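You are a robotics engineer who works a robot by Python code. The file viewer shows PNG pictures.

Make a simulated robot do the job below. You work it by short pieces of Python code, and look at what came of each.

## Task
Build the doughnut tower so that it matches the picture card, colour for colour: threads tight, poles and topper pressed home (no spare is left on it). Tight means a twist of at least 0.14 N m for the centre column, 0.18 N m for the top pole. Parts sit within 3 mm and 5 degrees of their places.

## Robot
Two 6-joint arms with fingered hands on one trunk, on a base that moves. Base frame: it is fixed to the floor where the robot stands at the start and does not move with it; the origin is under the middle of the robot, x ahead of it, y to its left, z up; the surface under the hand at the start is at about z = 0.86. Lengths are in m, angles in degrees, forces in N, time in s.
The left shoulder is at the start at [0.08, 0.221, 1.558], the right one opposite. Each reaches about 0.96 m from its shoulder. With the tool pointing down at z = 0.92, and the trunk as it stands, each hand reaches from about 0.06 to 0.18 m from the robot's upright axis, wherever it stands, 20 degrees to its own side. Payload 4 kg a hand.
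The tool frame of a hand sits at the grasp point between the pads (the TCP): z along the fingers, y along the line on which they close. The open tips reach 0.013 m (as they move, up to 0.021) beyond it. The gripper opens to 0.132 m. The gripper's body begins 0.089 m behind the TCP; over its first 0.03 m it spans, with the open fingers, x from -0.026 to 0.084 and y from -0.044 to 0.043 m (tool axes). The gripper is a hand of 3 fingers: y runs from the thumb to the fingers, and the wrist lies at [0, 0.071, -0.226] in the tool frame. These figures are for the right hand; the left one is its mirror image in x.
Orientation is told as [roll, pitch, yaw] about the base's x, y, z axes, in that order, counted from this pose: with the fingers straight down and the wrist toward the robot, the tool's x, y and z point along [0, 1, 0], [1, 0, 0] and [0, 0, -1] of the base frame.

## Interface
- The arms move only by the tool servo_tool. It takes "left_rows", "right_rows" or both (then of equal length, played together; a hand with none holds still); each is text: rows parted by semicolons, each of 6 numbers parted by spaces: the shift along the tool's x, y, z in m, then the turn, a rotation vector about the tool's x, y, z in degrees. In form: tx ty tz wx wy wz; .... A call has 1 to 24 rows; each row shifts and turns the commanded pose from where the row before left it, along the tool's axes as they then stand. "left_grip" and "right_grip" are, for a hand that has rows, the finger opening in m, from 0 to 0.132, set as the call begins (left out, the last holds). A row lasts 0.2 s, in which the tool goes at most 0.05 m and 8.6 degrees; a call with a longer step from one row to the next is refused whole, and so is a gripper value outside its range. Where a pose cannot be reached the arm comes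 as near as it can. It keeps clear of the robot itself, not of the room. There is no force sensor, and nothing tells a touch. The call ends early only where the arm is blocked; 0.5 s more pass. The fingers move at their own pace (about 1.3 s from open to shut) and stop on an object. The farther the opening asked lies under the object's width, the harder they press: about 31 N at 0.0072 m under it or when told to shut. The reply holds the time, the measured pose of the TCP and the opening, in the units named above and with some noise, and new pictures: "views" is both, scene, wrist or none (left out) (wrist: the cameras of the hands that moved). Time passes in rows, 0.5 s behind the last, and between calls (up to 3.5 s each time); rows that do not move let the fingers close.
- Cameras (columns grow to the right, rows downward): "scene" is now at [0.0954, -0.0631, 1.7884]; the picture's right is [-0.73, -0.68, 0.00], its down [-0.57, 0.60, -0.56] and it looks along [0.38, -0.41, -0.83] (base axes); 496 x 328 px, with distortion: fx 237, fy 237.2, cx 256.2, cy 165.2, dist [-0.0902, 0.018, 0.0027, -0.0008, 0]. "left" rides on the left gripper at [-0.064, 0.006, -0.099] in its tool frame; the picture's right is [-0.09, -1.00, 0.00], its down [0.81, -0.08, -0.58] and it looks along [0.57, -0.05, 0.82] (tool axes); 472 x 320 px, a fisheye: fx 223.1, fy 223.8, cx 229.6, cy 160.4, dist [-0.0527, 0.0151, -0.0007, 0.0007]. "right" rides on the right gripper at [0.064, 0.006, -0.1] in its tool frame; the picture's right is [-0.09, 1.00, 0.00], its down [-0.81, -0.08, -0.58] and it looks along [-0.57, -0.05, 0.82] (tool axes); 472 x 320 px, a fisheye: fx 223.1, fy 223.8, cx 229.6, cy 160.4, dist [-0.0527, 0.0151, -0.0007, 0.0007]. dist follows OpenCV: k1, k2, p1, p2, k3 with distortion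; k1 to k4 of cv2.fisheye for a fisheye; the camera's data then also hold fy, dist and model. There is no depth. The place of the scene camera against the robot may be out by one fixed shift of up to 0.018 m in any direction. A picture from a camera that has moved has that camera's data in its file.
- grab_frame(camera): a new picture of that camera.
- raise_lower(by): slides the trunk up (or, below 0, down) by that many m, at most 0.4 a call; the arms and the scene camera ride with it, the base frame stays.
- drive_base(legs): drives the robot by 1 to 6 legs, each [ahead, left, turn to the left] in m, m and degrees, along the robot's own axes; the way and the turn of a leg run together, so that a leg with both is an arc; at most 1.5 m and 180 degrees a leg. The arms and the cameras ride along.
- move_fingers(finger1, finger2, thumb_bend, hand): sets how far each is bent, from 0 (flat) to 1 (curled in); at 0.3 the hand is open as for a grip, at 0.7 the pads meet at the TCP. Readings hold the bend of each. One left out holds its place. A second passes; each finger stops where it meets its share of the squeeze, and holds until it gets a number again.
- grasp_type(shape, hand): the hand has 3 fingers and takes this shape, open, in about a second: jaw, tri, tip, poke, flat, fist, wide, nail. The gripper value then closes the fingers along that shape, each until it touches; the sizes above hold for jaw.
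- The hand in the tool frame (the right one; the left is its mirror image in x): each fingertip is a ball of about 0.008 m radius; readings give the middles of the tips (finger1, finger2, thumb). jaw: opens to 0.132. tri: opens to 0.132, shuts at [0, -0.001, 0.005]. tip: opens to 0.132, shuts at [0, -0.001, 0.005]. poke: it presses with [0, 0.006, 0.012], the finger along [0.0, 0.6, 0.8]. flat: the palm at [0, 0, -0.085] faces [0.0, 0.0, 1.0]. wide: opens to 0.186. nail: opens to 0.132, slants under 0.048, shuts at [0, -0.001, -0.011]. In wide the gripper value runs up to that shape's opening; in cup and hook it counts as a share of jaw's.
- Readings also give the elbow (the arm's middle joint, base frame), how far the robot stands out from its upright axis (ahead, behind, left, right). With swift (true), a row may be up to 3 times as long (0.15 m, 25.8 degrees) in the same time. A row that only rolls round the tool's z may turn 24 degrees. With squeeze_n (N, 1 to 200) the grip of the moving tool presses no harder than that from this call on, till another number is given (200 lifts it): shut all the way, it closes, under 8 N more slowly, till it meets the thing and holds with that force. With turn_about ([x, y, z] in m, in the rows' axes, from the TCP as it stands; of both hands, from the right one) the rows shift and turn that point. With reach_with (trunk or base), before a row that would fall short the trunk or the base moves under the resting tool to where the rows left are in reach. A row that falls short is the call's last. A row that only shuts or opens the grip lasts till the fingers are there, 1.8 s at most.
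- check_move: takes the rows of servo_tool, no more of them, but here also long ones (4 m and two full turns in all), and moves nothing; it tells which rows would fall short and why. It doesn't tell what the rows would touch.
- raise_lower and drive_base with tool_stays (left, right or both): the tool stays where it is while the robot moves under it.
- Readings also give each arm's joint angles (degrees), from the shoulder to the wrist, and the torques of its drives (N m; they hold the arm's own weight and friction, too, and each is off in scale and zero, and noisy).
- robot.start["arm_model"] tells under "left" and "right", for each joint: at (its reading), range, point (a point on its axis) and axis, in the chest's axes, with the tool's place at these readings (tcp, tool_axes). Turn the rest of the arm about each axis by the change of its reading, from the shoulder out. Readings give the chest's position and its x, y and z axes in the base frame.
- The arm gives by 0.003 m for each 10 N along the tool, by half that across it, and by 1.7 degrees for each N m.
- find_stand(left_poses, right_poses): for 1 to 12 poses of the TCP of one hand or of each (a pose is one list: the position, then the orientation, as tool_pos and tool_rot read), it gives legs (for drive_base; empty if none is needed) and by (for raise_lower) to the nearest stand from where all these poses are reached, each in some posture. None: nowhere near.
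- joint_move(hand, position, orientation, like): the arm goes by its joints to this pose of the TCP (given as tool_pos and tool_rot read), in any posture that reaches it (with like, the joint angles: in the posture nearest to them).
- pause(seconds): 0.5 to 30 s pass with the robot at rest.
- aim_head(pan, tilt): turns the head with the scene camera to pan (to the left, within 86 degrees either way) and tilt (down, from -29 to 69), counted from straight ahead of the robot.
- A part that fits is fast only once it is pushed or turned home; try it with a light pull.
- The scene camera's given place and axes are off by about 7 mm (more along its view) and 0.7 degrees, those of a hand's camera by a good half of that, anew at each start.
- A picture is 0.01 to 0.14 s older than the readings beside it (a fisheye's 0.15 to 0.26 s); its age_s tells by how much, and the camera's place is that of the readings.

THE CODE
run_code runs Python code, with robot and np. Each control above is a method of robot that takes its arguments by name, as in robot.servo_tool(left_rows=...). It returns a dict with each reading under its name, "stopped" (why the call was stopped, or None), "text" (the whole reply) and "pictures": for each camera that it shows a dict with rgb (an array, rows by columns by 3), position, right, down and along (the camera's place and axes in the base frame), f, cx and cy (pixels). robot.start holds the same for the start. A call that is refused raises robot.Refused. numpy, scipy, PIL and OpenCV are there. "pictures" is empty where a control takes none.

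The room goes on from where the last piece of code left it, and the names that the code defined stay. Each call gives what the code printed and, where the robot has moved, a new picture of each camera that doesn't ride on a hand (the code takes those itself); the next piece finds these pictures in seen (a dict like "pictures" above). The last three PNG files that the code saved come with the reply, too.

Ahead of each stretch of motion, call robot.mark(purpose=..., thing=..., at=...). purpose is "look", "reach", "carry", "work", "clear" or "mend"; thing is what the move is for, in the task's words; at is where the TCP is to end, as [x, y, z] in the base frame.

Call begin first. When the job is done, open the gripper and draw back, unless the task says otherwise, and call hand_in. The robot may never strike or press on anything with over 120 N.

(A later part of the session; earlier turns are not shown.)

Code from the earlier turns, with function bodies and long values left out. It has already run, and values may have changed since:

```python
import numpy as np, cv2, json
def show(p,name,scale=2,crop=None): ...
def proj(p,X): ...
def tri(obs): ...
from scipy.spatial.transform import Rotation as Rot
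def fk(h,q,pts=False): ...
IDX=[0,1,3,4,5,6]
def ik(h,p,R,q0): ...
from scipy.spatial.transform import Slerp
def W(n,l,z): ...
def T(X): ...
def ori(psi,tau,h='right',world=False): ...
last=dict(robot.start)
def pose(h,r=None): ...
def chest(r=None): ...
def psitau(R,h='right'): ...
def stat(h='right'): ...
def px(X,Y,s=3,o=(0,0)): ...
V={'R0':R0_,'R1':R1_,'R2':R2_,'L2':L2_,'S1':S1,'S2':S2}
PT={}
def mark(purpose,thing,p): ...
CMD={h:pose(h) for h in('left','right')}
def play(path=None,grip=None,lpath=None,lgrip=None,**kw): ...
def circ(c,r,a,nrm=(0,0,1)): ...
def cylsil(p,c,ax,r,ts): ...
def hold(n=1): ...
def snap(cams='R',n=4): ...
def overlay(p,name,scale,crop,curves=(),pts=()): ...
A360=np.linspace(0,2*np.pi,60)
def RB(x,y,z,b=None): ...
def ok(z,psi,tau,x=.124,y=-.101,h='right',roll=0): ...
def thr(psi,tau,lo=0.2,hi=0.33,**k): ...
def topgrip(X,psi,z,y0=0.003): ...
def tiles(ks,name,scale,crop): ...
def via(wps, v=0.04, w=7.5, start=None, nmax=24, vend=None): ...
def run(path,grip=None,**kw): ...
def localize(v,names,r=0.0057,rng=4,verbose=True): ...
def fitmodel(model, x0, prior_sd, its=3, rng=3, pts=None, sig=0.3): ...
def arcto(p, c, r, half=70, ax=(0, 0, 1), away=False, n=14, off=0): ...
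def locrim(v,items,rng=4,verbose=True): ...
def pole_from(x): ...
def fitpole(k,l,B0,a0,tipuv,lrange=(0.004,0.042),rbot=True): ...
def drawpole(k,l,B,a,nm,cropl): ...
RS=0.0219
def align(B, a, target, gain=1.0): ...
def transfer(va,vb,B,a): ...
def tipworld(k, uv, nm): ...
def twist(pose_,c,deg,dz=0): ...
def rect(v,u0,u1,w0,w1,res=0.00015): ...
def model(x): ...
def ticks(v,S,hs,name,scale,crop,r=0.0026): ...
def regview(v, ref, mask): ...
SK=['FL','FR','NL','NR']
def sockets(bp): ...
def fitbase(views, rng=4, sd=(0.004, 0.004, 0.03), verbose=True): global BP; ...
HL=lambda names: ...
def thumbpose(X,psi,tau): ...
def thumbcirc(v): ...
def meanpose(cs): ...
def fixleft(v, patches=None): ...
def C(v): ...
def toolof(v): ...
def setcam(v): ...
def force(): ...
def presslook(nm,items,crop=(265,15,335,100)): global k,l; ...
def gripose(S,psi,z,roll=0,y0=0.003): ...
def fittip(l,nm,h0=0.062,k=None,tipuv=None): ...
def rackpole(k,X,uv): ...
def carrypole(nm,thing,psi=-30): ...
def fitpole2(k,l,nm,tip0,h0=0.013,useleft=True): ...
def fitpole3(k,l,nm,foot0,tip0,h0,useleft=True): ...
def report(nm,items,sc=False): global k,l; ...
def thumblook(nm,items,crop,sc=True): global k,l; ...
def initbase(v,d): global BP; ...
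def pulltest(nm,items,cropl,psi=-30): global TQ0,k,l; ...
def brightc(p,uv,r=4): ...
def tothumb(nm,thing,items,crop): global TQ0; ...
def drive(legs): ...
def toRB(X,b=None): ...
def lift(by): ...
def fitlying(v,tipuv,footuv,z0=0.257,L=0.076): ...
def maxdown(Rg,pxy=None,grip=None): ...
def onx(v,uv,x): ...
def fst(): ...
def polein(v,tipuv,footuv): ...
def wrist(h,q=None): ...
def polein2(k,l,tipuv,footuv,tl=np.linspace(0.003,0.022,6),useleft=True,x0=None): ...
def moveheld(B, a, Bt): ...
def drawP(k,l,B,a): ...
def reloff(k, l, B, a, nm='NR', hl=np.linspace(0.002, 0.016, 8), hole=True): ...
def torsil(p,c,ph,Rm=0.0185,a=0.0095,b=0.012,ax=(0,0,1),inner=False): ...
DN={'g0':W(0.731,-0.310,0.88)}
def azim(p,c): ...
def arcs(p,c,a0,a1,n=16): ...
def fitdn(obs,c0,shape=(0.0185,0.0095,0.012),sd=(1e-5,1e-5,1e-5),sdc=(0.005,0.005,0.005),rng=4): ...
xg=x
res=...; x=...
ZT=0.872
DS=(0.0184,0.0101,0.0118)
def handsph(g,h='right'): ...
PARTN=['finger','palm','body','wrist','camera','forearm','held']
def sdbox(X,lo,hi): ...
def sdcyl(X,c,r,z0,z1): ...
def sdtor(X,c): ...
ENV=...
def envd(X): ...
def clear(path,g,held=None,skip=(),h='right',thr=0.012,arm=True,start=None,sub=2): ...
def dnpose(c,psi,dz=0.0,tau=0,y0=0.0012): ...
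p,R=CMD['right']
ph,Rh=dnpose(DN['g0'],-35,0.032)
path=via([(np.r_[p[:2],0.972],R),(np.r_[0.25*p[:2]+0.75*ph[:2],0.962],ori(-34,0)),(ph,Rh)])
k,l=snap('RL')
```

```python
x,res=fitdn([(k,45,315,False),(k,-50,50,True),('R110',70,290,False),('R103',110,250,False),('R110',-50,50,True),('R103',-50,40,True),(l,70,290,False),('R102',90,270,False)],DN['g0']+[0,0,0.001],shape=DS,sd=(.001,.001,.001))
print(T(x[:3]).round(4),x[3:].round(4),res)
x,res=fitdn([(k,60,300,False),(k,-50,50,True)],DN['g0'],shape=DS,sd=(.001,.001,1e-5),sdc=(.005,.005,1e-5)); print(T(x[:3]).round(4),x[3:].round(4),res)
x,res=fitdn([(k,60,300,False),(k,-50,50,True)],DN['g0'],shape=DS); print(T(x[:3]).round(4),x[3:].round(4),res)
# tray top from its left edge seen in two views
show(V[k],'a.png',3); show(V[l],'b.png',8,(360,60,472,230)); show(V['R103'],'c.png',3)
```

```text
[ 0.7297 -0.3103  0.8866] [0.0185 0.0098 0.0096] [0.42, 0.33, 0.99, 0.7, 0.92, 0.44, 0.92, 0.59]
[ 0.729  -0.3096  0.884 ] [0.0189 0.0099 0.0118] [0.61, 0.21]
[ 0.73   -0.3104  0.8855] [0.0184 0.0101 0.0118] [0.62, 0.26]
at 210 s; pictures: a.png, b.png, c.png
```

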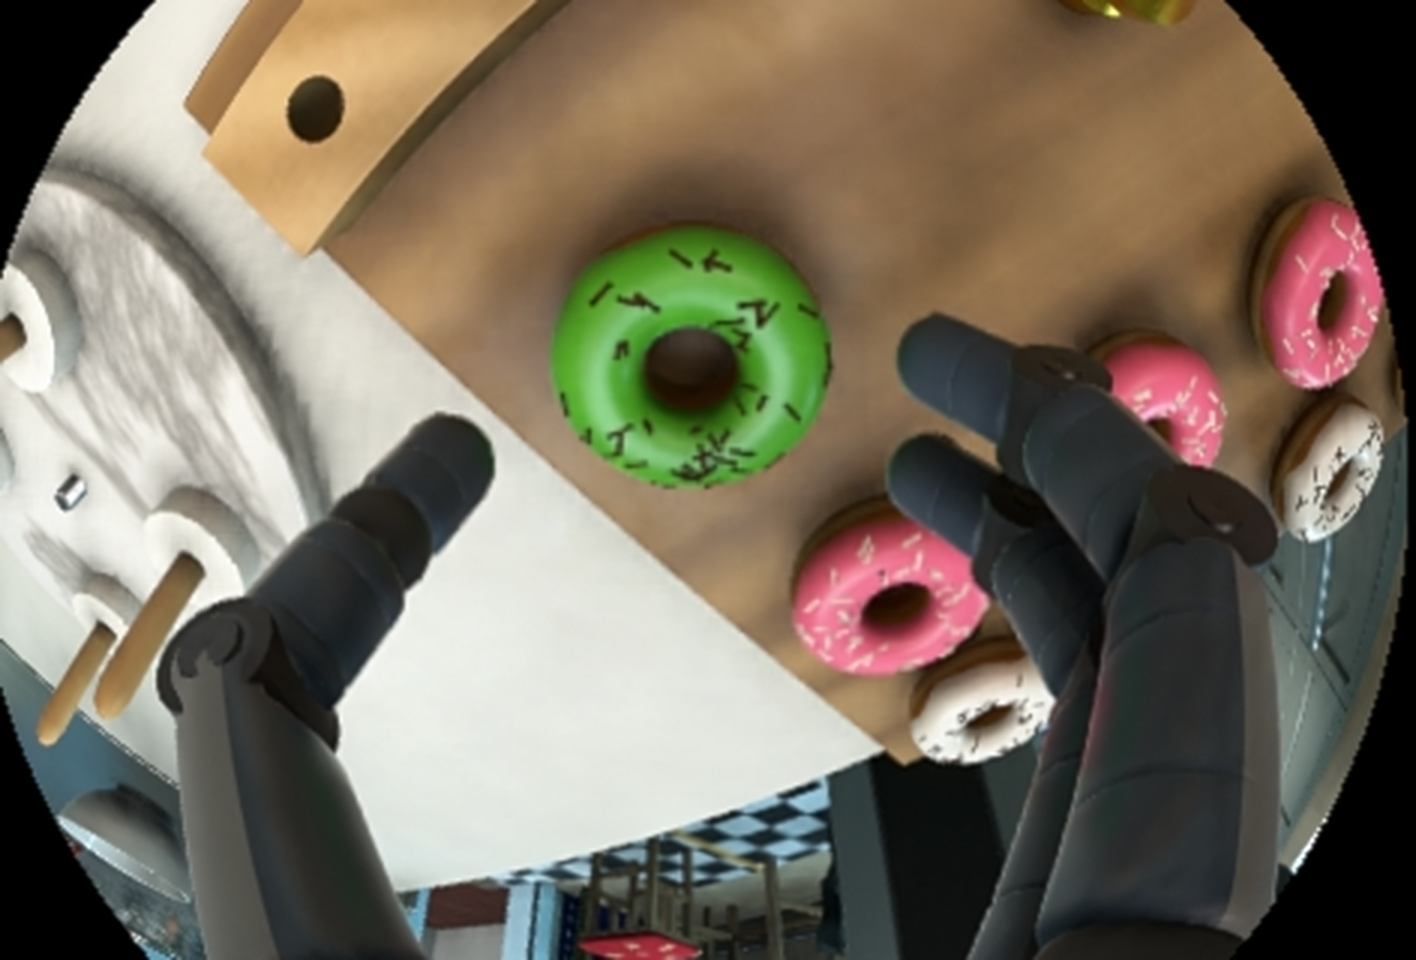

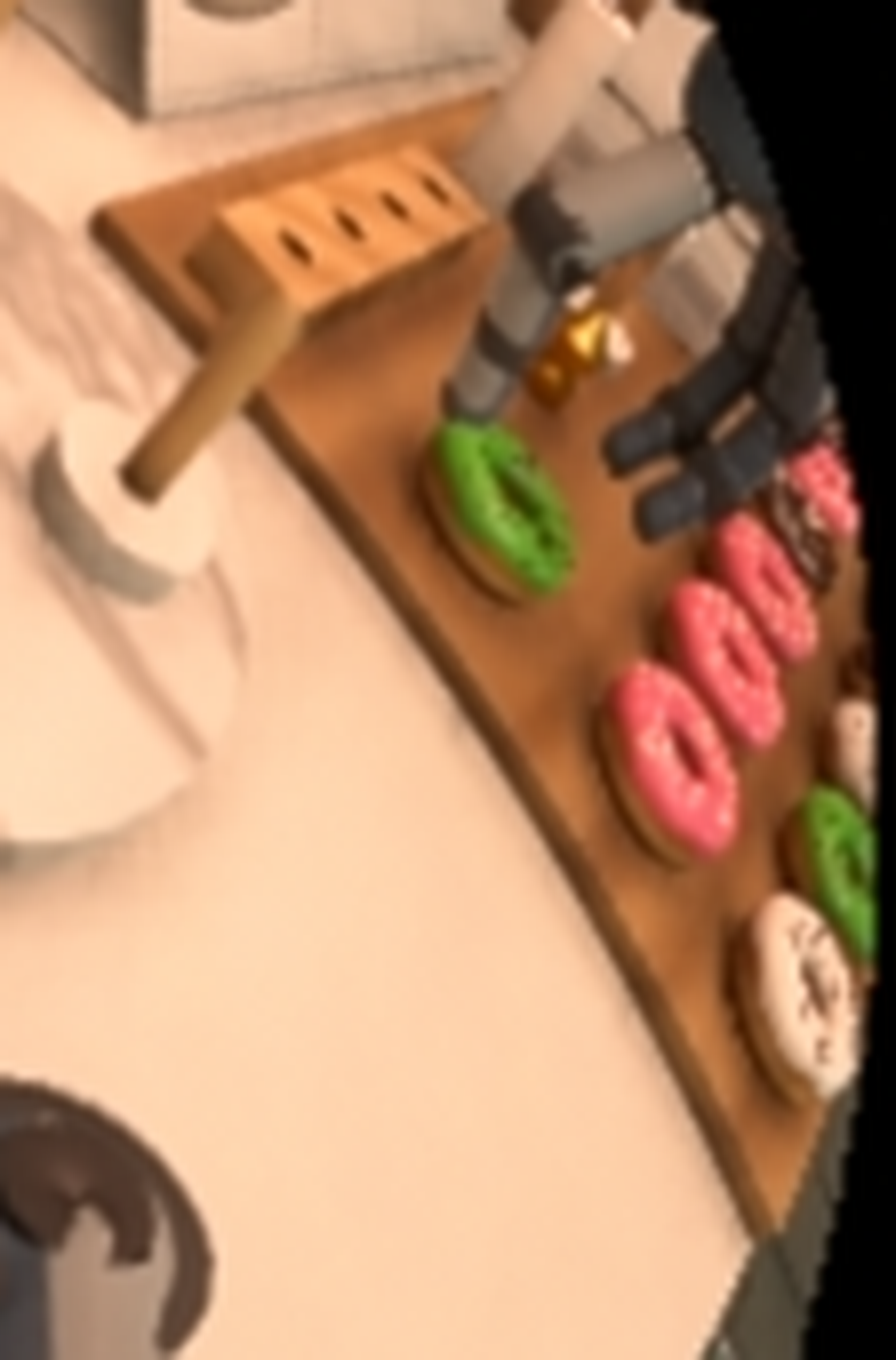

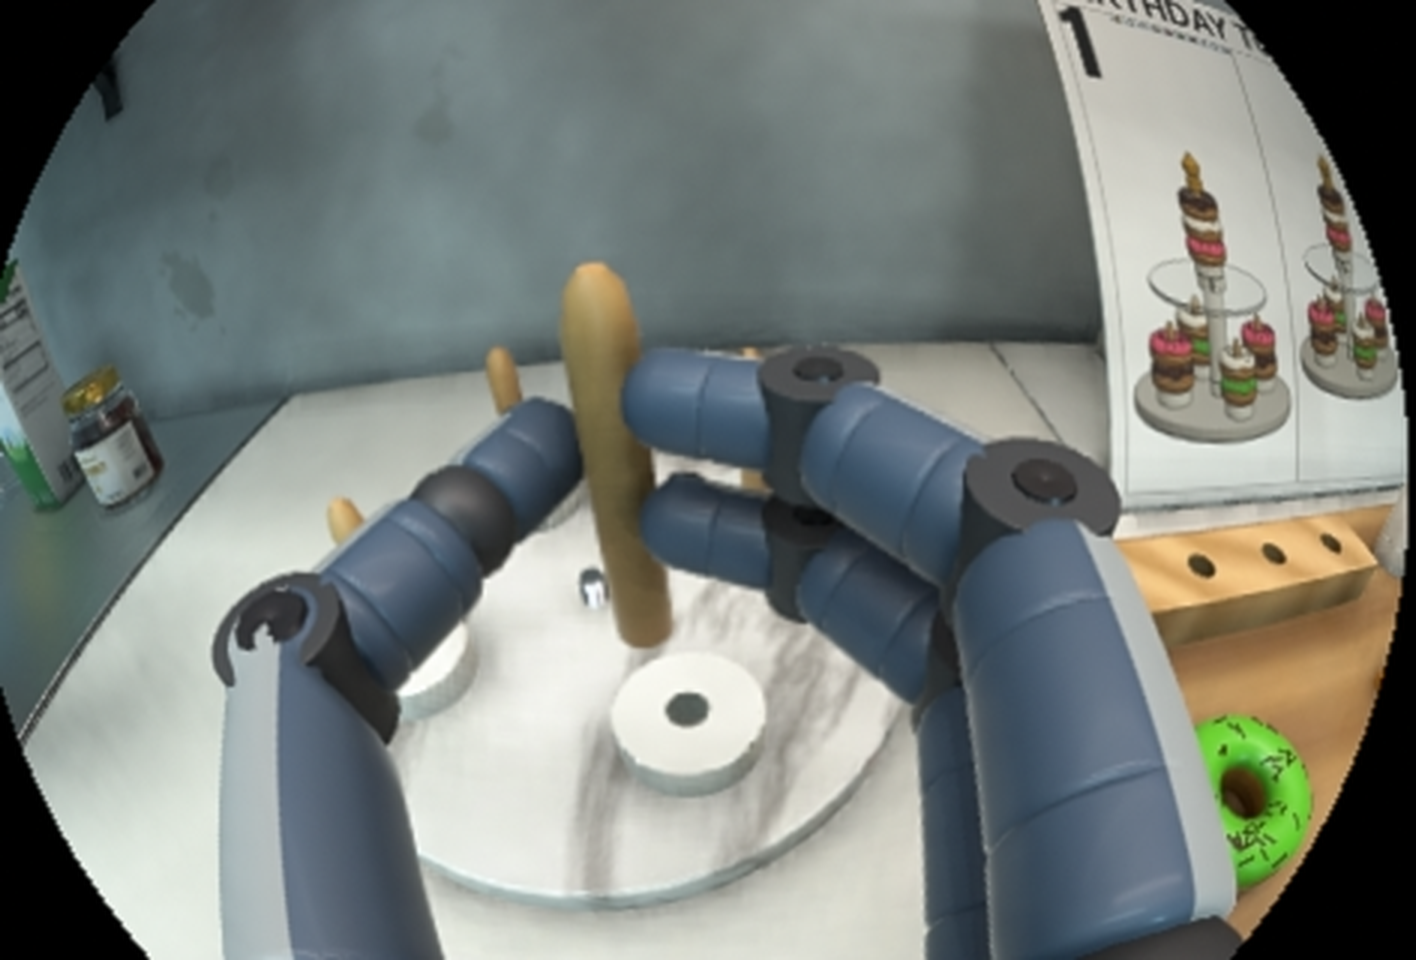

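```python
X,res=tri([(C(k),*px(184,104,3)),(C(l),*px(100,211,8,(360,60)))]); print(T(X),res)
X,res=tri([(C(k),*px(905,766,3)),(C(l),*px(772,1228,8,(360,60)))]); print(T(X),res)
X,res=tri([(C(k),*px(316,108,3)),(C(l),*px(293,245,8,(360,60))),(C('R103'),*px(1201,565,3))]); print('rack hole',T(X),res)
overlay(C(l),'a.png',20,(405,105,440,142),[torsil(C(l),W(0.7297,-0.3103,z),A360,0.0185,0.0098,0.0098) for z in(0.8866,0.880)])
overlay(C('R102'),'b.png',20,(370,135,415,170),[torsil(C('R102'),W(0.566,-0.388,z),A360,0.0185,0.0098,0.0098) for z in(0.8866,0.880)])
```

```text
[ 0.8643 -0.2618  0.8703] [array([1. , 0.5]), array([-0.1, -0.4])]
[ 0.5271 -0.2585  0.8707] [array([-0.4, -0.5]), array([0.3, 0. ])]
rack hole [ 0.8141 -0.309   0.9021] [array([ 13.6, -10.4]), array([ 5.8, -1.1]), array([-15.8,   0.7])]
at 210 s; pictures: a.png, b.png
```

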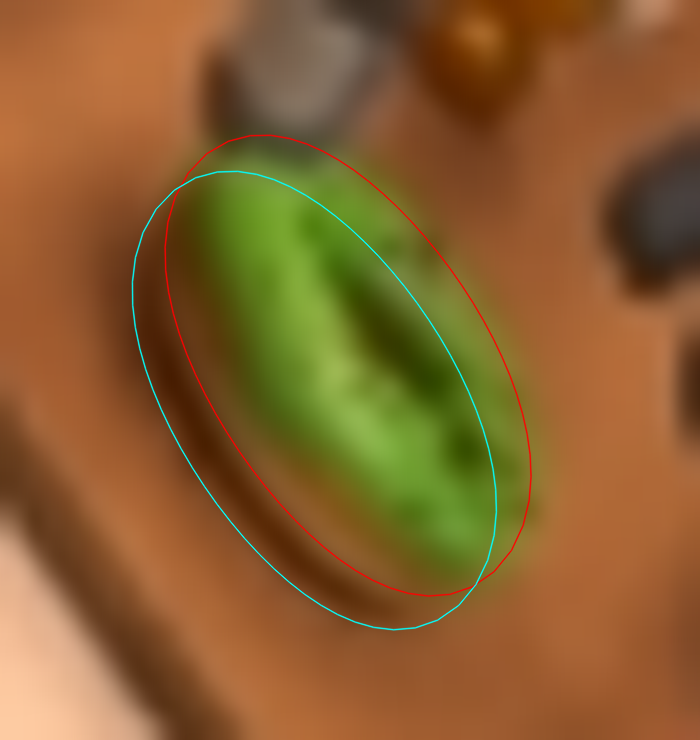

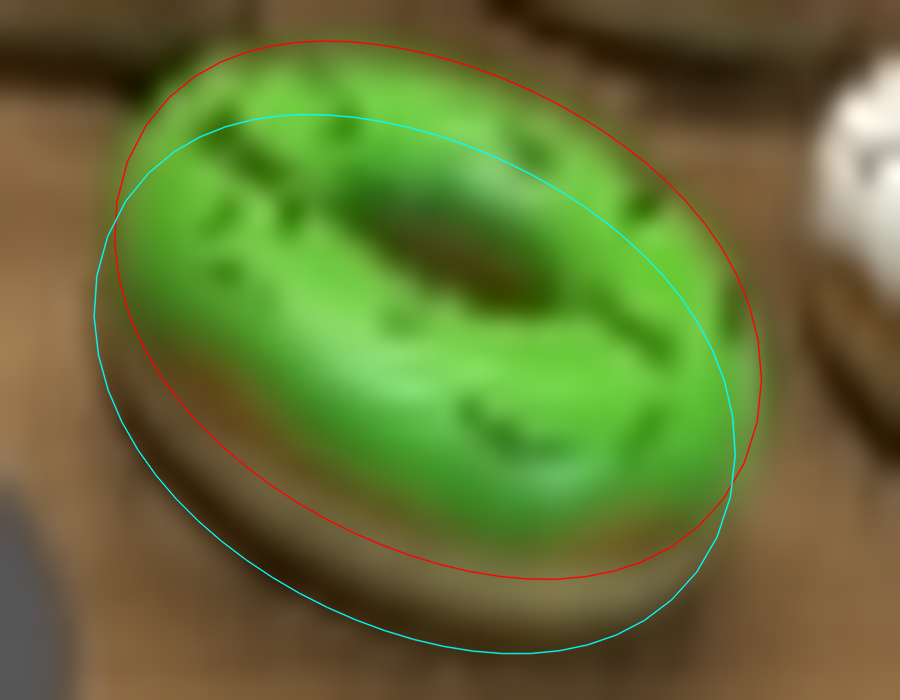

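```python
ZT=0.8705; ENV['tray']=('box',(0.526,-0.76,0.86),(0.865,-0.26,ZT)); IC=(0.0185,0.0098,0.0098); ICZ=0.0036
for n_ in DN: DN[n_][2]=0.883
def seedn(k,c0,sdz=0.001,rng=5,arcs_=((75,285,False),(-50,50,True))):
    x,res=fitdn([(k,)+a for a in arcs_],np.array(c0)+[0,0,ICZ],shape=IC,sdc=(.004,.004,sdz),rng=rng)
    return x[:3]-[0,0,ICZ],res
def takedn(nm,psi,thing,sq=5):
    global k
    c,res=seedn(k,DN[nm]); off=toolof(k)[0]-CMD['right'][0]; offr=pose('right')[0]-CMD['right'][0]
    print(nm,'seen - noted',(T(c-DN[nm])*1000).round(1),res,'hand off',(T(off)*1000).round(1),(T(offr)*1000).round(1))
    assert np.linalg.norm(c-DN[nm])<0.007 and max(res)<1.0
    overlay(C(k),'c.png',3,(130,30,340,200),[torsil(C(k),c+[0,0,ICZ],A360,*IC,inner=i) for i in(False,True)])
    DN[nm]=np.r_[c[:2],0.883]
    pg,Rg=dnpose(DN[nm],psi,0.001); pg=pg-off*[1,1,0]-[0,0,0.25*(off[2]+offr[2])]
    p,R=CMD['right']
    play([(p+(pg-p)*[0.7,0.7,0.25],Rg),(p+(pg-p)*[1,1,0.65],Rg),(p+(pg-p)*[1,1,0.92],Rg),(pg,Rg)])
    play(hold(),0.0,squeeze_n=sq); stat(); print(last['right_fingertips'])
takedn('g0',-35,'green doughnut')
k=snap('R'); show(V[k],'a.png',4,(110,50,370,280))
```

```text
g0 seen - noted [0.4 0.7 0.2] [0.61, 0.25] hand off [-0.5 -0.3 -1. ] [-0.9  0.3 -0.9]
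right T [ 0.73   -0.3109  0.8892] psi,tau,roll [-35.1  -0.1  -0.1] err mm [-1.  -1.9 -0.3] deg [ 0.14  0.02 -0.1 ] gap 0.0491 q [1.7, 6.6, 0.0, 106.4, 32.5, -88.2, 130.1] chest z 1.3855 t 212.7
[[0.0117, 0.032, 0.0049], [-0.0124, 0.0315, 0.004], [-0.0003, -0.0326, 0.0046]]
at 213 s; pictures: scene, c.png, a.png
```

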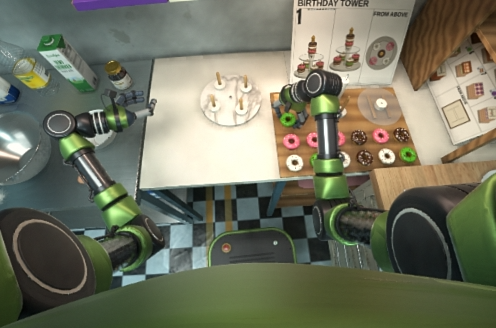

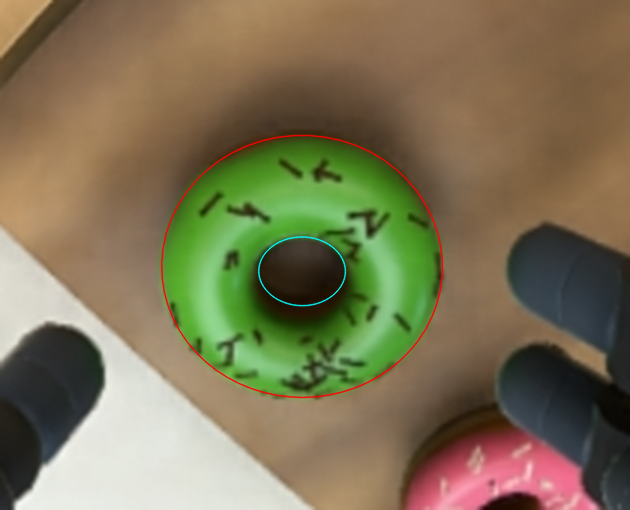

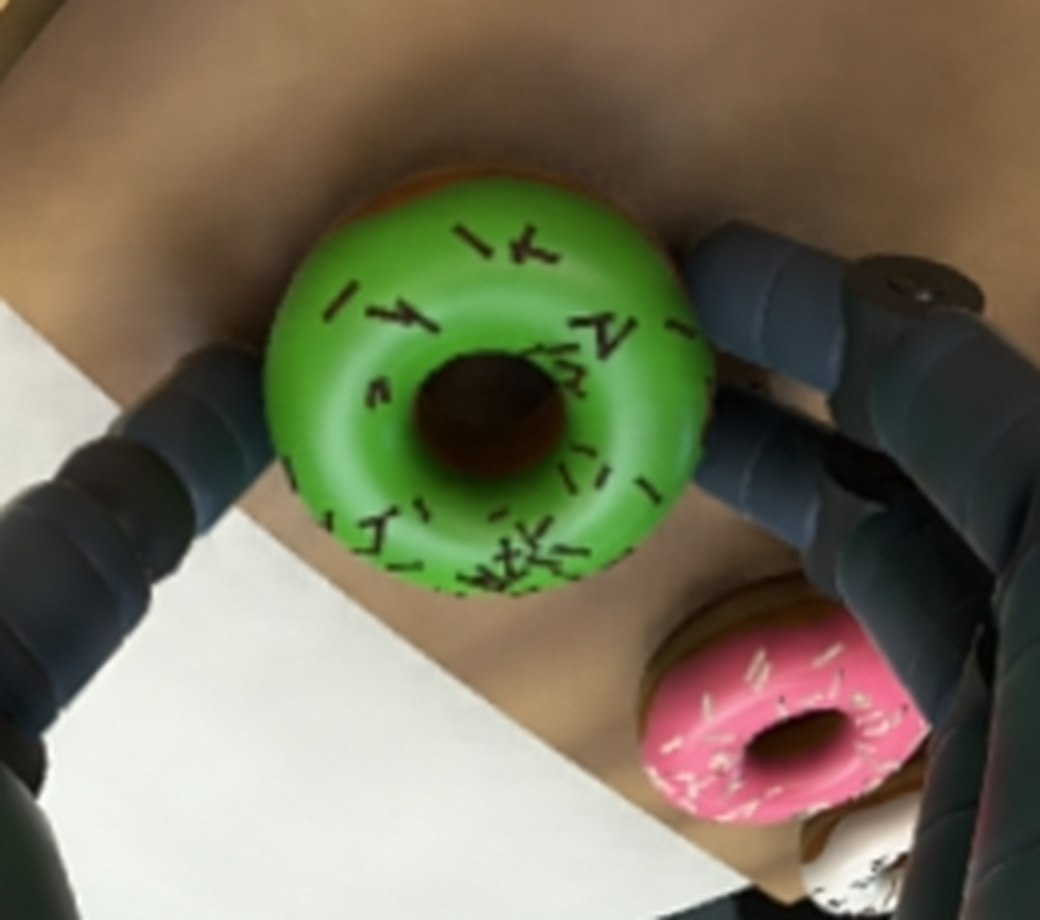

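```python
def heldc(k,c0=(0,0.001,0.006),tilt=False):
    c=C(k); pt,Rt=toolof(k)
    def geo(x):
        ax=Rt@np.array([x[3],x[4],-1]); ax/=np.linalg.norm(ax); return pt+Rt@x[:3],ax
    def model(x):
        X,ax=geo(x); X=X+ax*ICZ
        return [(c,torsil(c,X,arcs(c,X,a0,a1),*IC,ax=ax,inner=inn)) for a0,a1,inn in((50,85,False),(130,230,False),(275,310,False),(-50,50,True))]
    x,res,E=fitmodel(model,np.r_[c0,0,0],[.003,.003,.0012,.03,.03],rng=5,its=5)
    return x,geo(x),res
x,(X,ax),res=heldc(k); print((x[:3]*1000).round(1),x[3:].round(3),res)
HELD=np.array([[0.0175*np.cos(a_),0.0175*np.sin(a_),0.006,0.0118] for a_ in np.linspace(0,2*np.pi,12,endpoint=False)])
def carrydn(nm,sock,thing,hc,level,psi=-30,zh=0.974,gate=0.005):
    p,R=CMD['right']; Rg=ori(psi,0); ph=PT[sock]-Rg@hc; ph[2]=zh
    psi0=psitau(R)[0]; d=np.linalg.norm((ph-p)[:2])
    # first way point: lifted clear of the neighbours; second: at full height before the first pole
    u2=max(0.3,1-(np.linalg.norm((ph-PT['CEN'])[:2])*0+0.05+max((ph-PT[s])[:2]@(ph-p)[:2]/d for s in SK))/d-0.02)
    mk=lambda u,z:(np.r_[(p+(ph-p)*u)[:2],z],ori(psi0+(psi-psi0)*u,0))
    path=via([mk(0.012/d,p[2]+0.036),mk(u2,0.981),mk(1-0.02/d,0.980),(ph,Rg)])
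    b=clear(path,0.05,held=HELD,skip=(nm,'tray'))
    assert min(v[0] for n_,v in b.items() if n_!='pole'+sock)>gate
    mark('carry',thing,np.r_[ph[:2],0.889+0.0125+0.024*level+0.006])
    DN.pop(nm); run(path); stat()
carrydn('g0','FL','green doughnut',x[:3],0)
k,l=snap('RL'); fixleft(l)
overlay(C(k),'a.png',3,(0,0,472,320),[circ(PT[n_],RS,A360) for n_ in SK]); show(V[l],'b.png',8,(270,10,400,130))
```

```text
[-3.   0.6  8.4] [ 0.033 -0.02 ] [0.41, 0.94, 0.72, 0.33]
rows 12 near: poleFL 6mm(11,held) q_end [-20.  46.  57.  26. -73. 139.]
right T [ 0.9094 -0.0772  0.976 ] psi,tau,roll [-29.9   0.1   0.2] err mm [ 0. -1.  2.] deg [-0.22  0.01  0.1 ] gap 0.0449 q [-20.1, 45.4, 0.0, 60.1, 25.0, -74.1, 140.3] chest z 1.3843 t 215.7
at 216 s; pictures: scene, a.png, b.png
```

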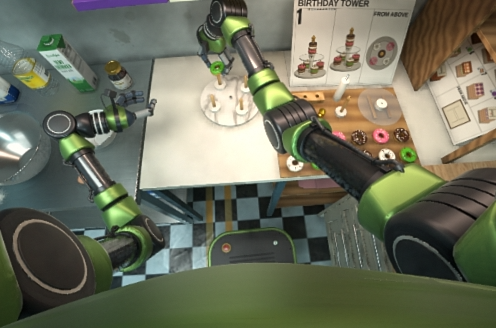

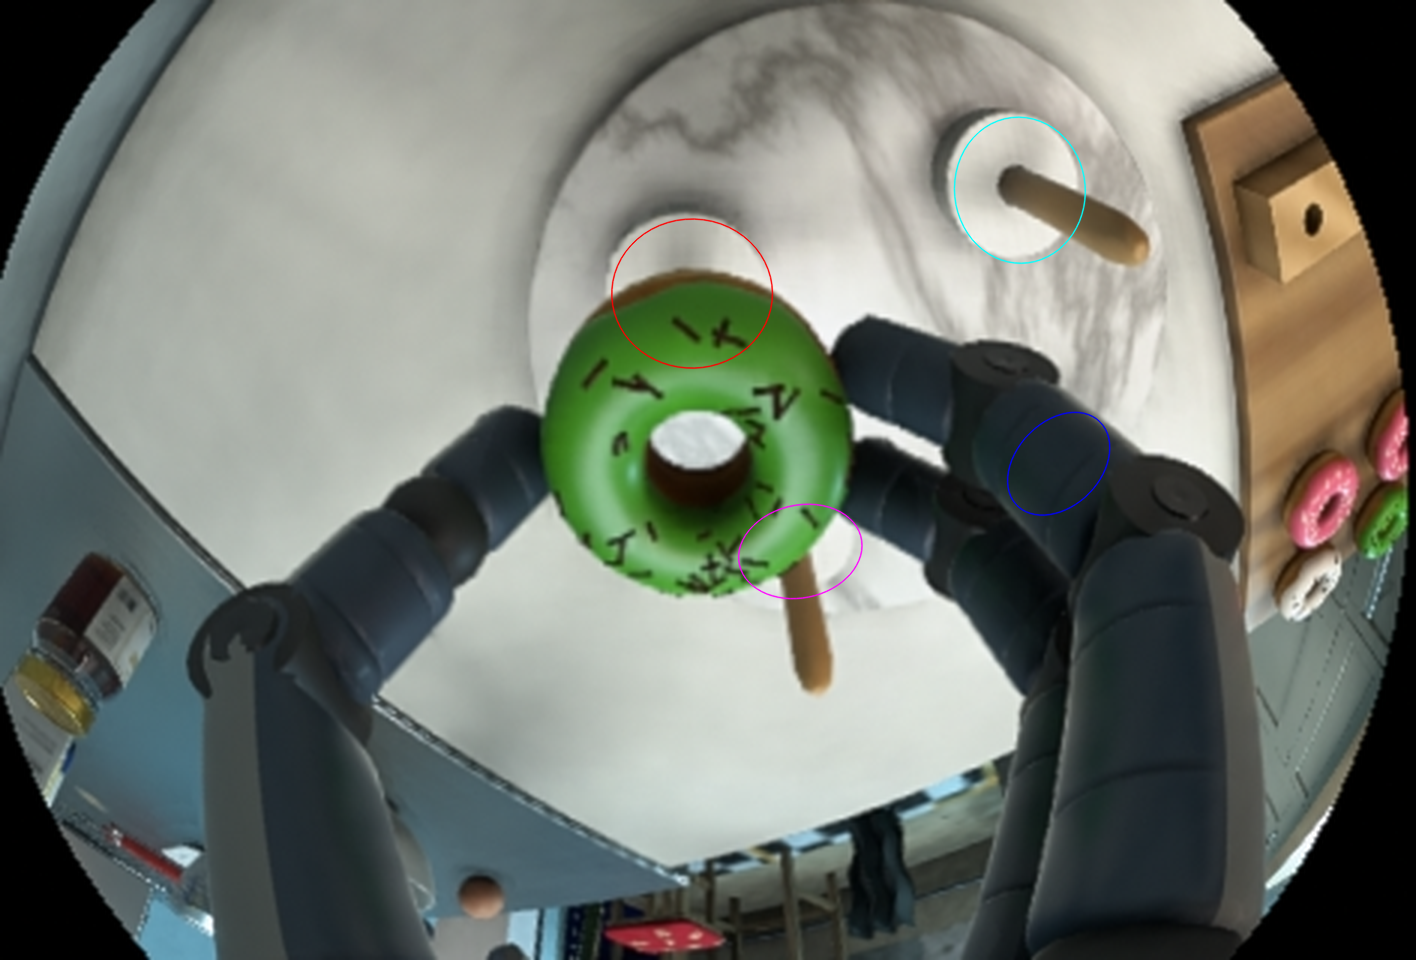

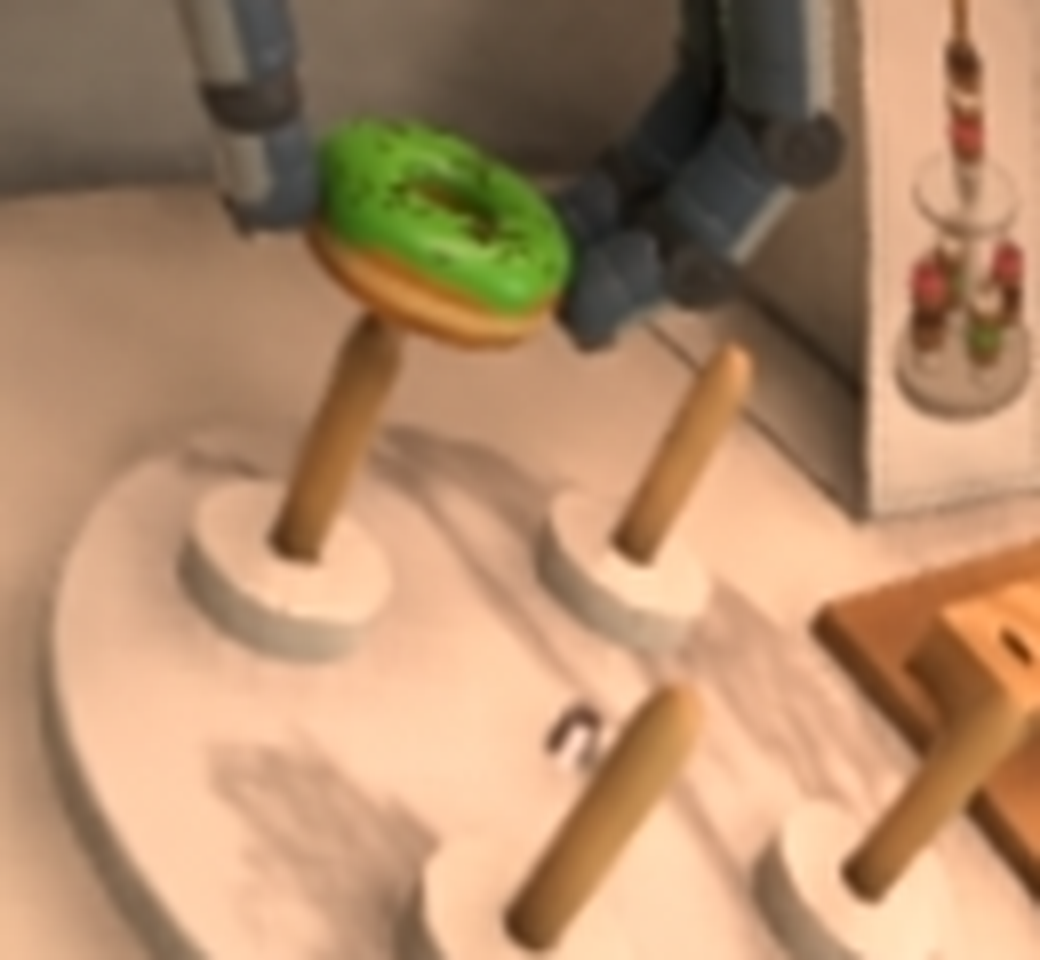

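```python
print(last['right_fingertips'])
def seeheld(k,l,sock,items,c0,draw=True,useleft=True,S=None):
    S=PT[sock] if S is None else S
    if items: locrim(k,items,rng=5)
    c=C(k); cl=C(l); pt,Rt=toolof(k)
    def geo(x):
        ax=Rt@np.array([x[3],x[4],-1]); ax/=np.linalg.norm(ax); return pt+Rt@x[:3],ax
    def model(x):
        X,ax=geo(x); X=X+ax*ICZ
        o=[(c,torsil(c,X,arcs(c,X,a0,a1),*IC,ax=ax,inner=inn)) for a0,a1,inn in((60,85,False),(130,230,False),(275,300,False),(-50,50,True))]
        if useleft: o+=[(cl,torsil(cl,X+x[5:8],arcs(cl,X,110,240),*IC,ax=ax))]
        return o
    x,res,E=fitmodel(model,np.r_[c0,0,0,0,0,0],[.003,.003,.0025,.03,.03,.0006,.0006,.0006],rng=5,its=5)
    X,ax=geo(x); print('in tool',(x[:3]*1000).round(1),'centre - socket',(T(X-S)*1000).round(1),'tilt',np.degrees(T(ax)[:2]).round(1),res)
    if draw:
        overlay(c,'a.png',5,(160,50,310,215),[torsil(c,X+ax*ICZ,A360,*IC,ax=ax,inner=i) for i in(False,True)]+[circ(S,RS,A360),circ(S+[0,0,0.062],0.0026,A360)])
        u=proj(cl,X)[0].astype(int); cr=(max(0,u[0]-45),max(0,u[1]-30),min(472,u[0]+35),u[1]+60)
        overlay(cl,'b.png',10,cr,[torsil(cl,X+ax*ICZ,A360,*IC,ax=ax),np.array([X+[0,0,0.01],X*[1,1,0]+[0,0,S[2]]]),circ(S,RS,A360)])
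    return x[:3],X
hc,X=seeheld(k,l,'FL',[('FR',RS,0,120),('FL',RS,-75,15)],x[:3])
```

```text
[[0.0119, 0.0313, 0.0054], [-0.012, 0.0315, 0.005], [-0.0004, -0.0296, 0.0044]]
R118 view corr mm [-1.8 -0.7  0.9] [-0.03  0.05 -0.02] [0.16, 0.13]
in tool [-8.1  0.4 15.2] centre - socket [-6.2  1.4 70. ] tilt [ 8.8 -3.8] [0.39, 0.59, 0.5, 0.3, 0.67]
at 216 s; pictures: a.png, b.png
```

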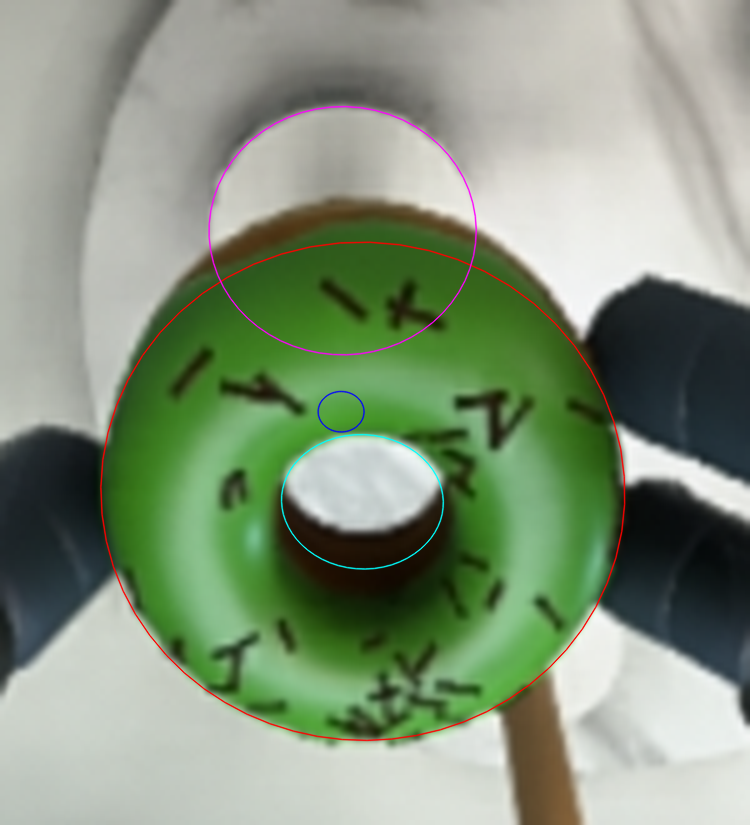

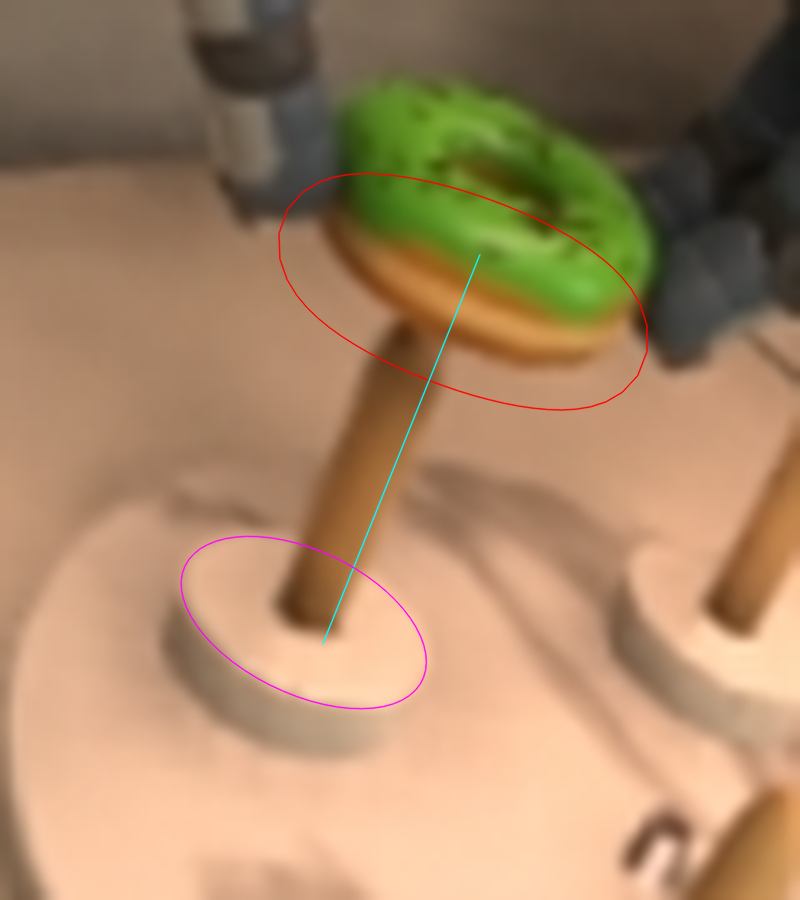

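```python
def torsilA(p,X,A,a0,a1,inner=False,n=16):
    # icing torus under the linear map A (columns: the doughnut's own axes, scaled)
    Ai=np.linalg.inv(A); q={'position':Ai@(p['position']-X)}; c=np.array([0,0,ICZ])
    return X+torsil(q,c,arcs(q,c,a0,a1,n),*IC,inner=inner)@A.T
def seeheld(k,l,sock,items,c0=(0,0.001,0.006),draw=True,useleft=True,S=None,tau=0,sy0=0.97):
    S=PT[sock] if S is None else S
    if items: locrim(k,items,rng=5)
    c=C(k); pt,Rt=toolof(k); cl=C(l) if useleft else None
    def geo(x):
        A=Rt@Rot.from_rotvec([x[3],x[4]-np.radians(tau),0]).as_matrix()@np.diag([x[9],-x[8],-1]); return pt+Rt@x[:3],A
    def model(x):
        X,A=geo(x)
        o=[(c,torsilA(c,X,A,a0,a1,inn)) for a0,a1,inn in((60,110,False),(110,180,False),(180,250,False),(250,300,False),(-50,50,True))]
        if useleft: o+=[(cl,torsilA(cl,X+x[5:8],A,110,240))]
        return o
    x,res,E=fitmodel(model,np.r_[c0,0,0,0,0,0,sy0,1],[.003,.003,.0012,.02,.02,.0006,.0006,.0006,.05,.01],rng=5,its=5)
    X,A=geo(x); print('in tool',(x[:3]*1000).round(1),'centre - socket',(T(X-S)*1000).round(1),'tilt',np.degrees(T(A[:,2])[:2]).round(1),'scale y,x',x[8:].round(3),res)
    if draw:
        overlay(c,'a.png',5,(160,50,310,215),[torsilA(c,X,A,0,360,i,50) for i in(False,True)]+[circ(S,RS,A360),circ(S+[0,0,0.062],0.0026,A360)])
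        if useleft:
            u=proj(cl,X)[0].astype(int); cr=(max(0,u[0]-45),max(0,u[1]-30),min(472,u[0]+35),u[1]+60)
            overlay(cl,'b.png',10,cr,[torsilA(cl,X,A,0,360,False,50),np.array([X+[0,0,0.01],X*[1,1,0]+[0,0,S[2]]]),circ(S,RS,A360)])
    return x[:3],X
seeheld('R117',None,'FL',None,useleft=False,draw=False)
hc,X=seeheld(k,l,'FL',None,sy0=0.92)
```

```text
in tool [-1.3  0.7  6. ] centre - socket [-178.4 -234.4   -6.6] tilt [ 0.5 -0.1] scale y,x [0.965 1.   ] [0.17, 0.81, 0.65, 0.82, 0.27]
in tool [-0.7  0.9  5.2] centre - socket [ 0.  -2.8 80. ] tilt [ 1.9 -0.9] scale y,x [0.881 0.975] [0.34, 0.46, 0.39, 0.52, 0.22, 0.41]
at 216 s; pictures: a.png, b.png
```

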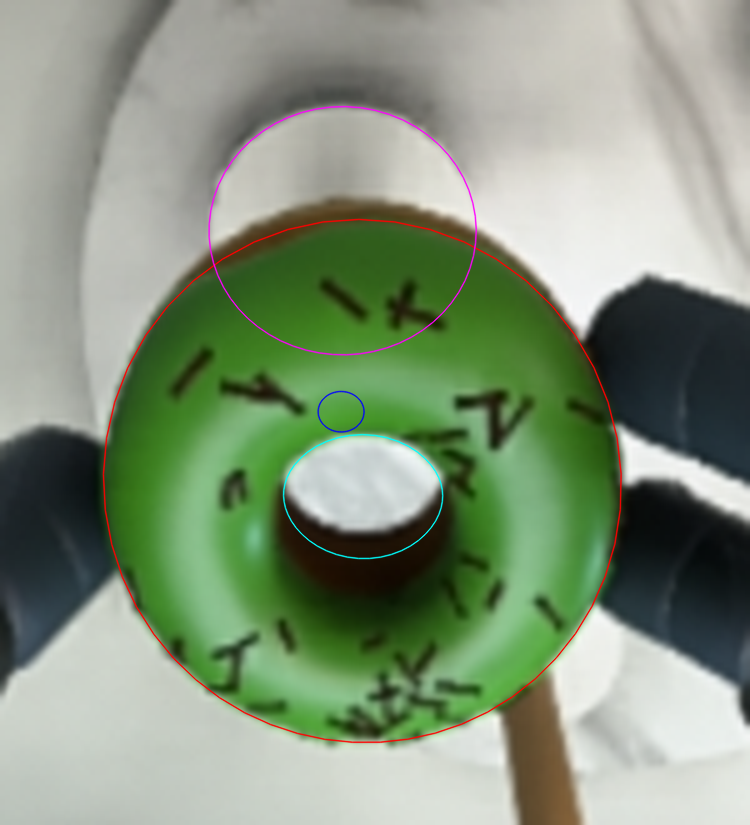

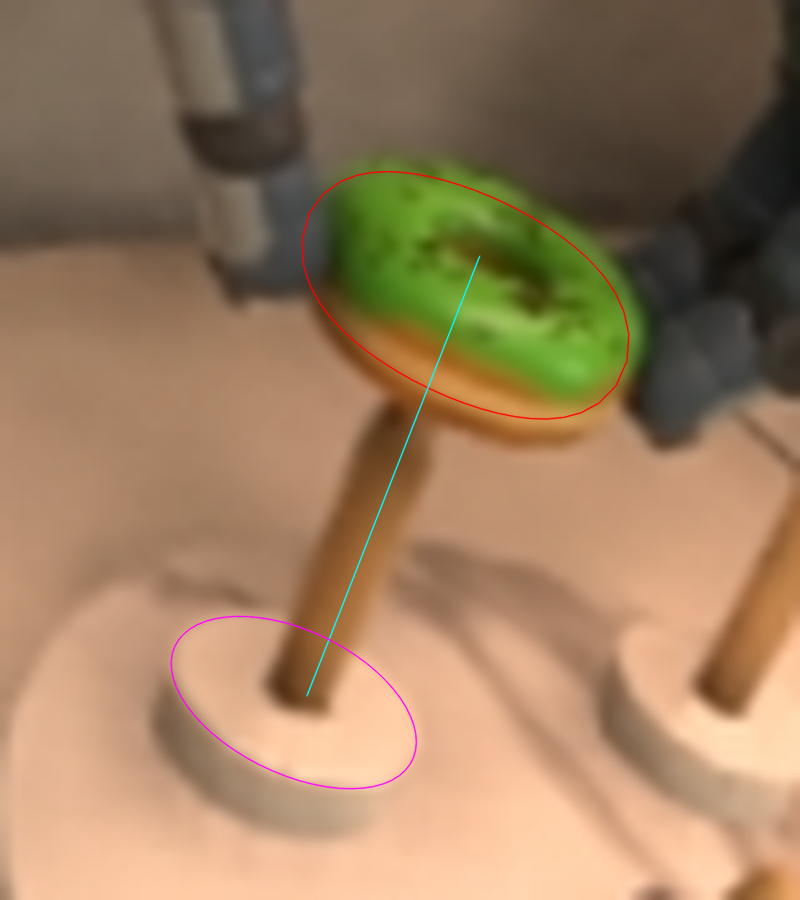

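```python
def slide(X,sock,level,extra=(0,0),sq=None,S=None,rest=None,Rg=None):
    S=PT[sock] if S is None else S
    p,R=CMD['right']; d=S-X+W(*extra,0); d[2]=(rest or S[2]+0.0135+0.0245*level)-X[2]; Rg=R if Rg is None else Rg
    n=max(4,int(np.ceil(-d[2]/0.0125))+1); us=np.arange(1,n+1)/n; us=0.3*us+0.7*(3*us**2-2*us**3)
    sl=Slerp([0,1],Rot.from_matrix([R,Rg]))
    play([(p+d*[min(1,0.8+0.2*i),min(1,0.8+0.2*i),u],sl(u).as_matrix()) for i,u in enumerate(us)],**({'squeeze_n':sq} if sq else {})); stat(); print(last['right_fingertips'])
slide(X,'FL',0,extra=(0.001,0),sq=2)
k,l=snap('RL'); fixleft(l); show(V[k],'a.png',5,(160,50,310,215)); show(V[l],'b.png',10,(270,30,360,120))
```

```text
right T [ 0.9107 -0.0738  0.9072] psi,tau,roll [-29.9   0.1   0.1] err mm [ 0.4 -0.5 -0.3] deg [-0.14 -0.04  0.1 ] gap 0.0457 q [-20.2, 44.9, 0.0, 49.6, 26.8, -64.2, 135.3] chest z 1.3843 t 217.6
[[0.0119, 0.0309, 0.0066], [-0.012, 0.0315, 0.005], [0.0002, -0.0308, 0.0038]]
at 218 s; pictures: scene, a.png, b.png
```

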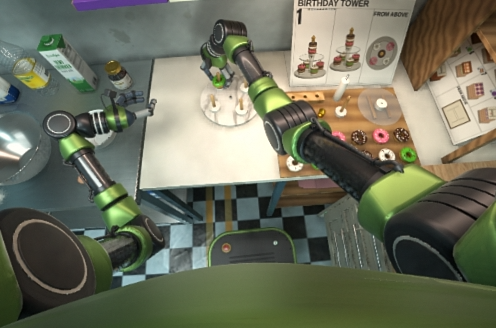

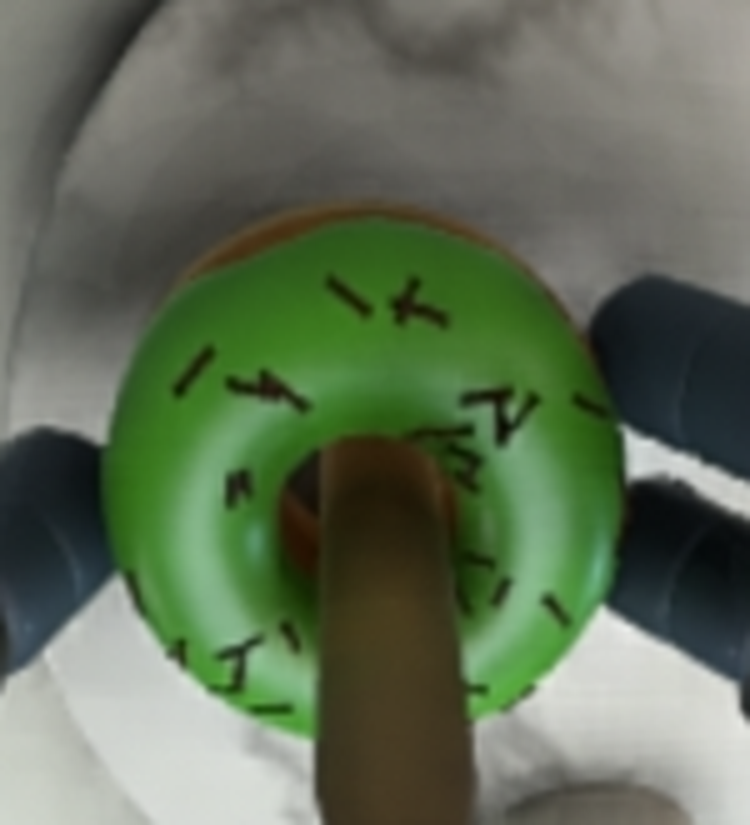

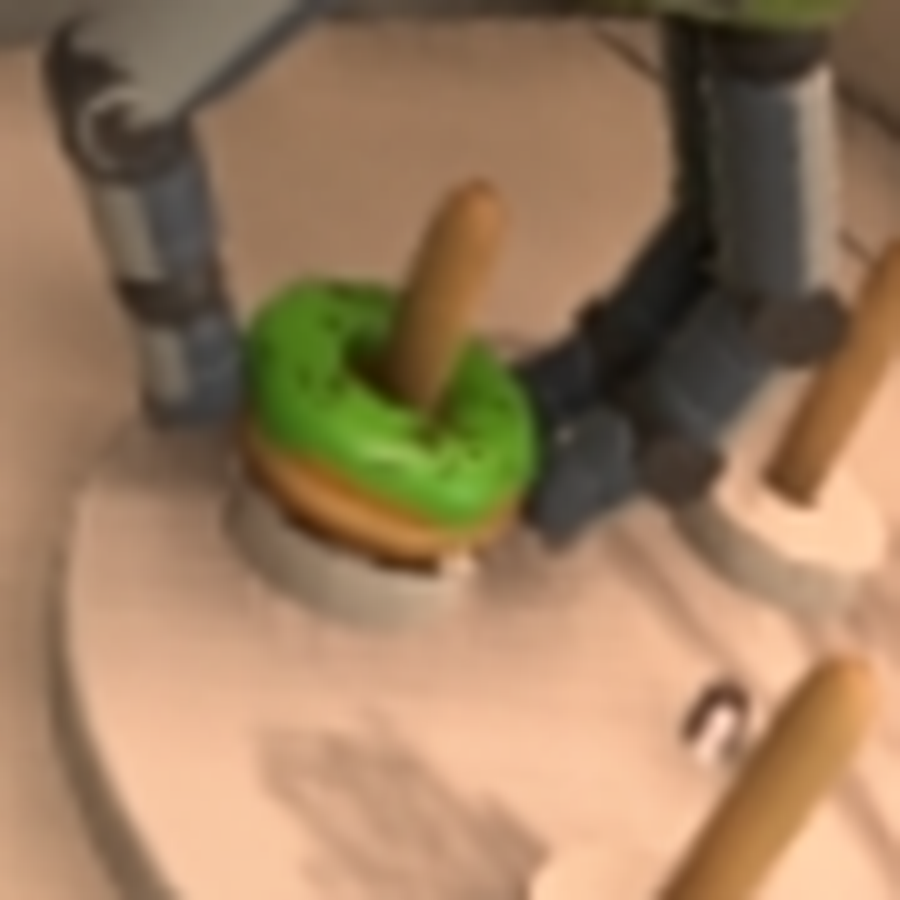

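```python
def seepole(k,S,h0,h1,tiph=0.062,tip=True):
    # shift of the upright pole (noted at S) as the right camera sees it
    c=C(k)
    def model(x):
        B=S+[x[0],x[1],0]; o=[(c,X) for X in cylsil(c,B,np.array([0,0,1.]),0.0058+x[2],np.linspace(h0,h1,10))]
        if tip:
            cc=B+[0,0,tiph-0.0035]; d=cc-c['position']; d/=np.linalg.norm(d); e=np.cross(d,[0,0,1]); e/=np.linalg.norm(e); u=np.cross(e,d)
            t=np.radians(np.linspace(-45,45,11)); o.append((c,cc+(0.0042+x[2])*(np.outer(np.cos(t),u)+np.outer(np.sin(t),e))))
        return o
    x,res,E=fitmodel(model,[0,0,0],[.004,.004,.0003],rng=6,its=5)
    return S+[x[0],x[1],0],res,[X for _,X in model(x)]
B,res,cv=seepole(k,PT['FL'],0.03,0.05); print((T(B-PT['FL'])*1000).round(1),res)
hc,X=seeheld(k,l,'FL',None,sy0=0.9,S=B,draw=False,useleft=False)
overlay(C(k),'a.png',5,(160,50,310,260),cv)
```

```text
[1.5 0.3 0. ] [0.18, 0.31, 0.5]
in tool [-1.4  1.2  5.9] centre - socket [ 1.7  0.8 12.5] tilt [ 1.5 -1.4] scale y,x [0.897 0.999] [0.3, 0.49, 0.81, 0.6, 0.5]
at 218 s; pictures: a.png
```

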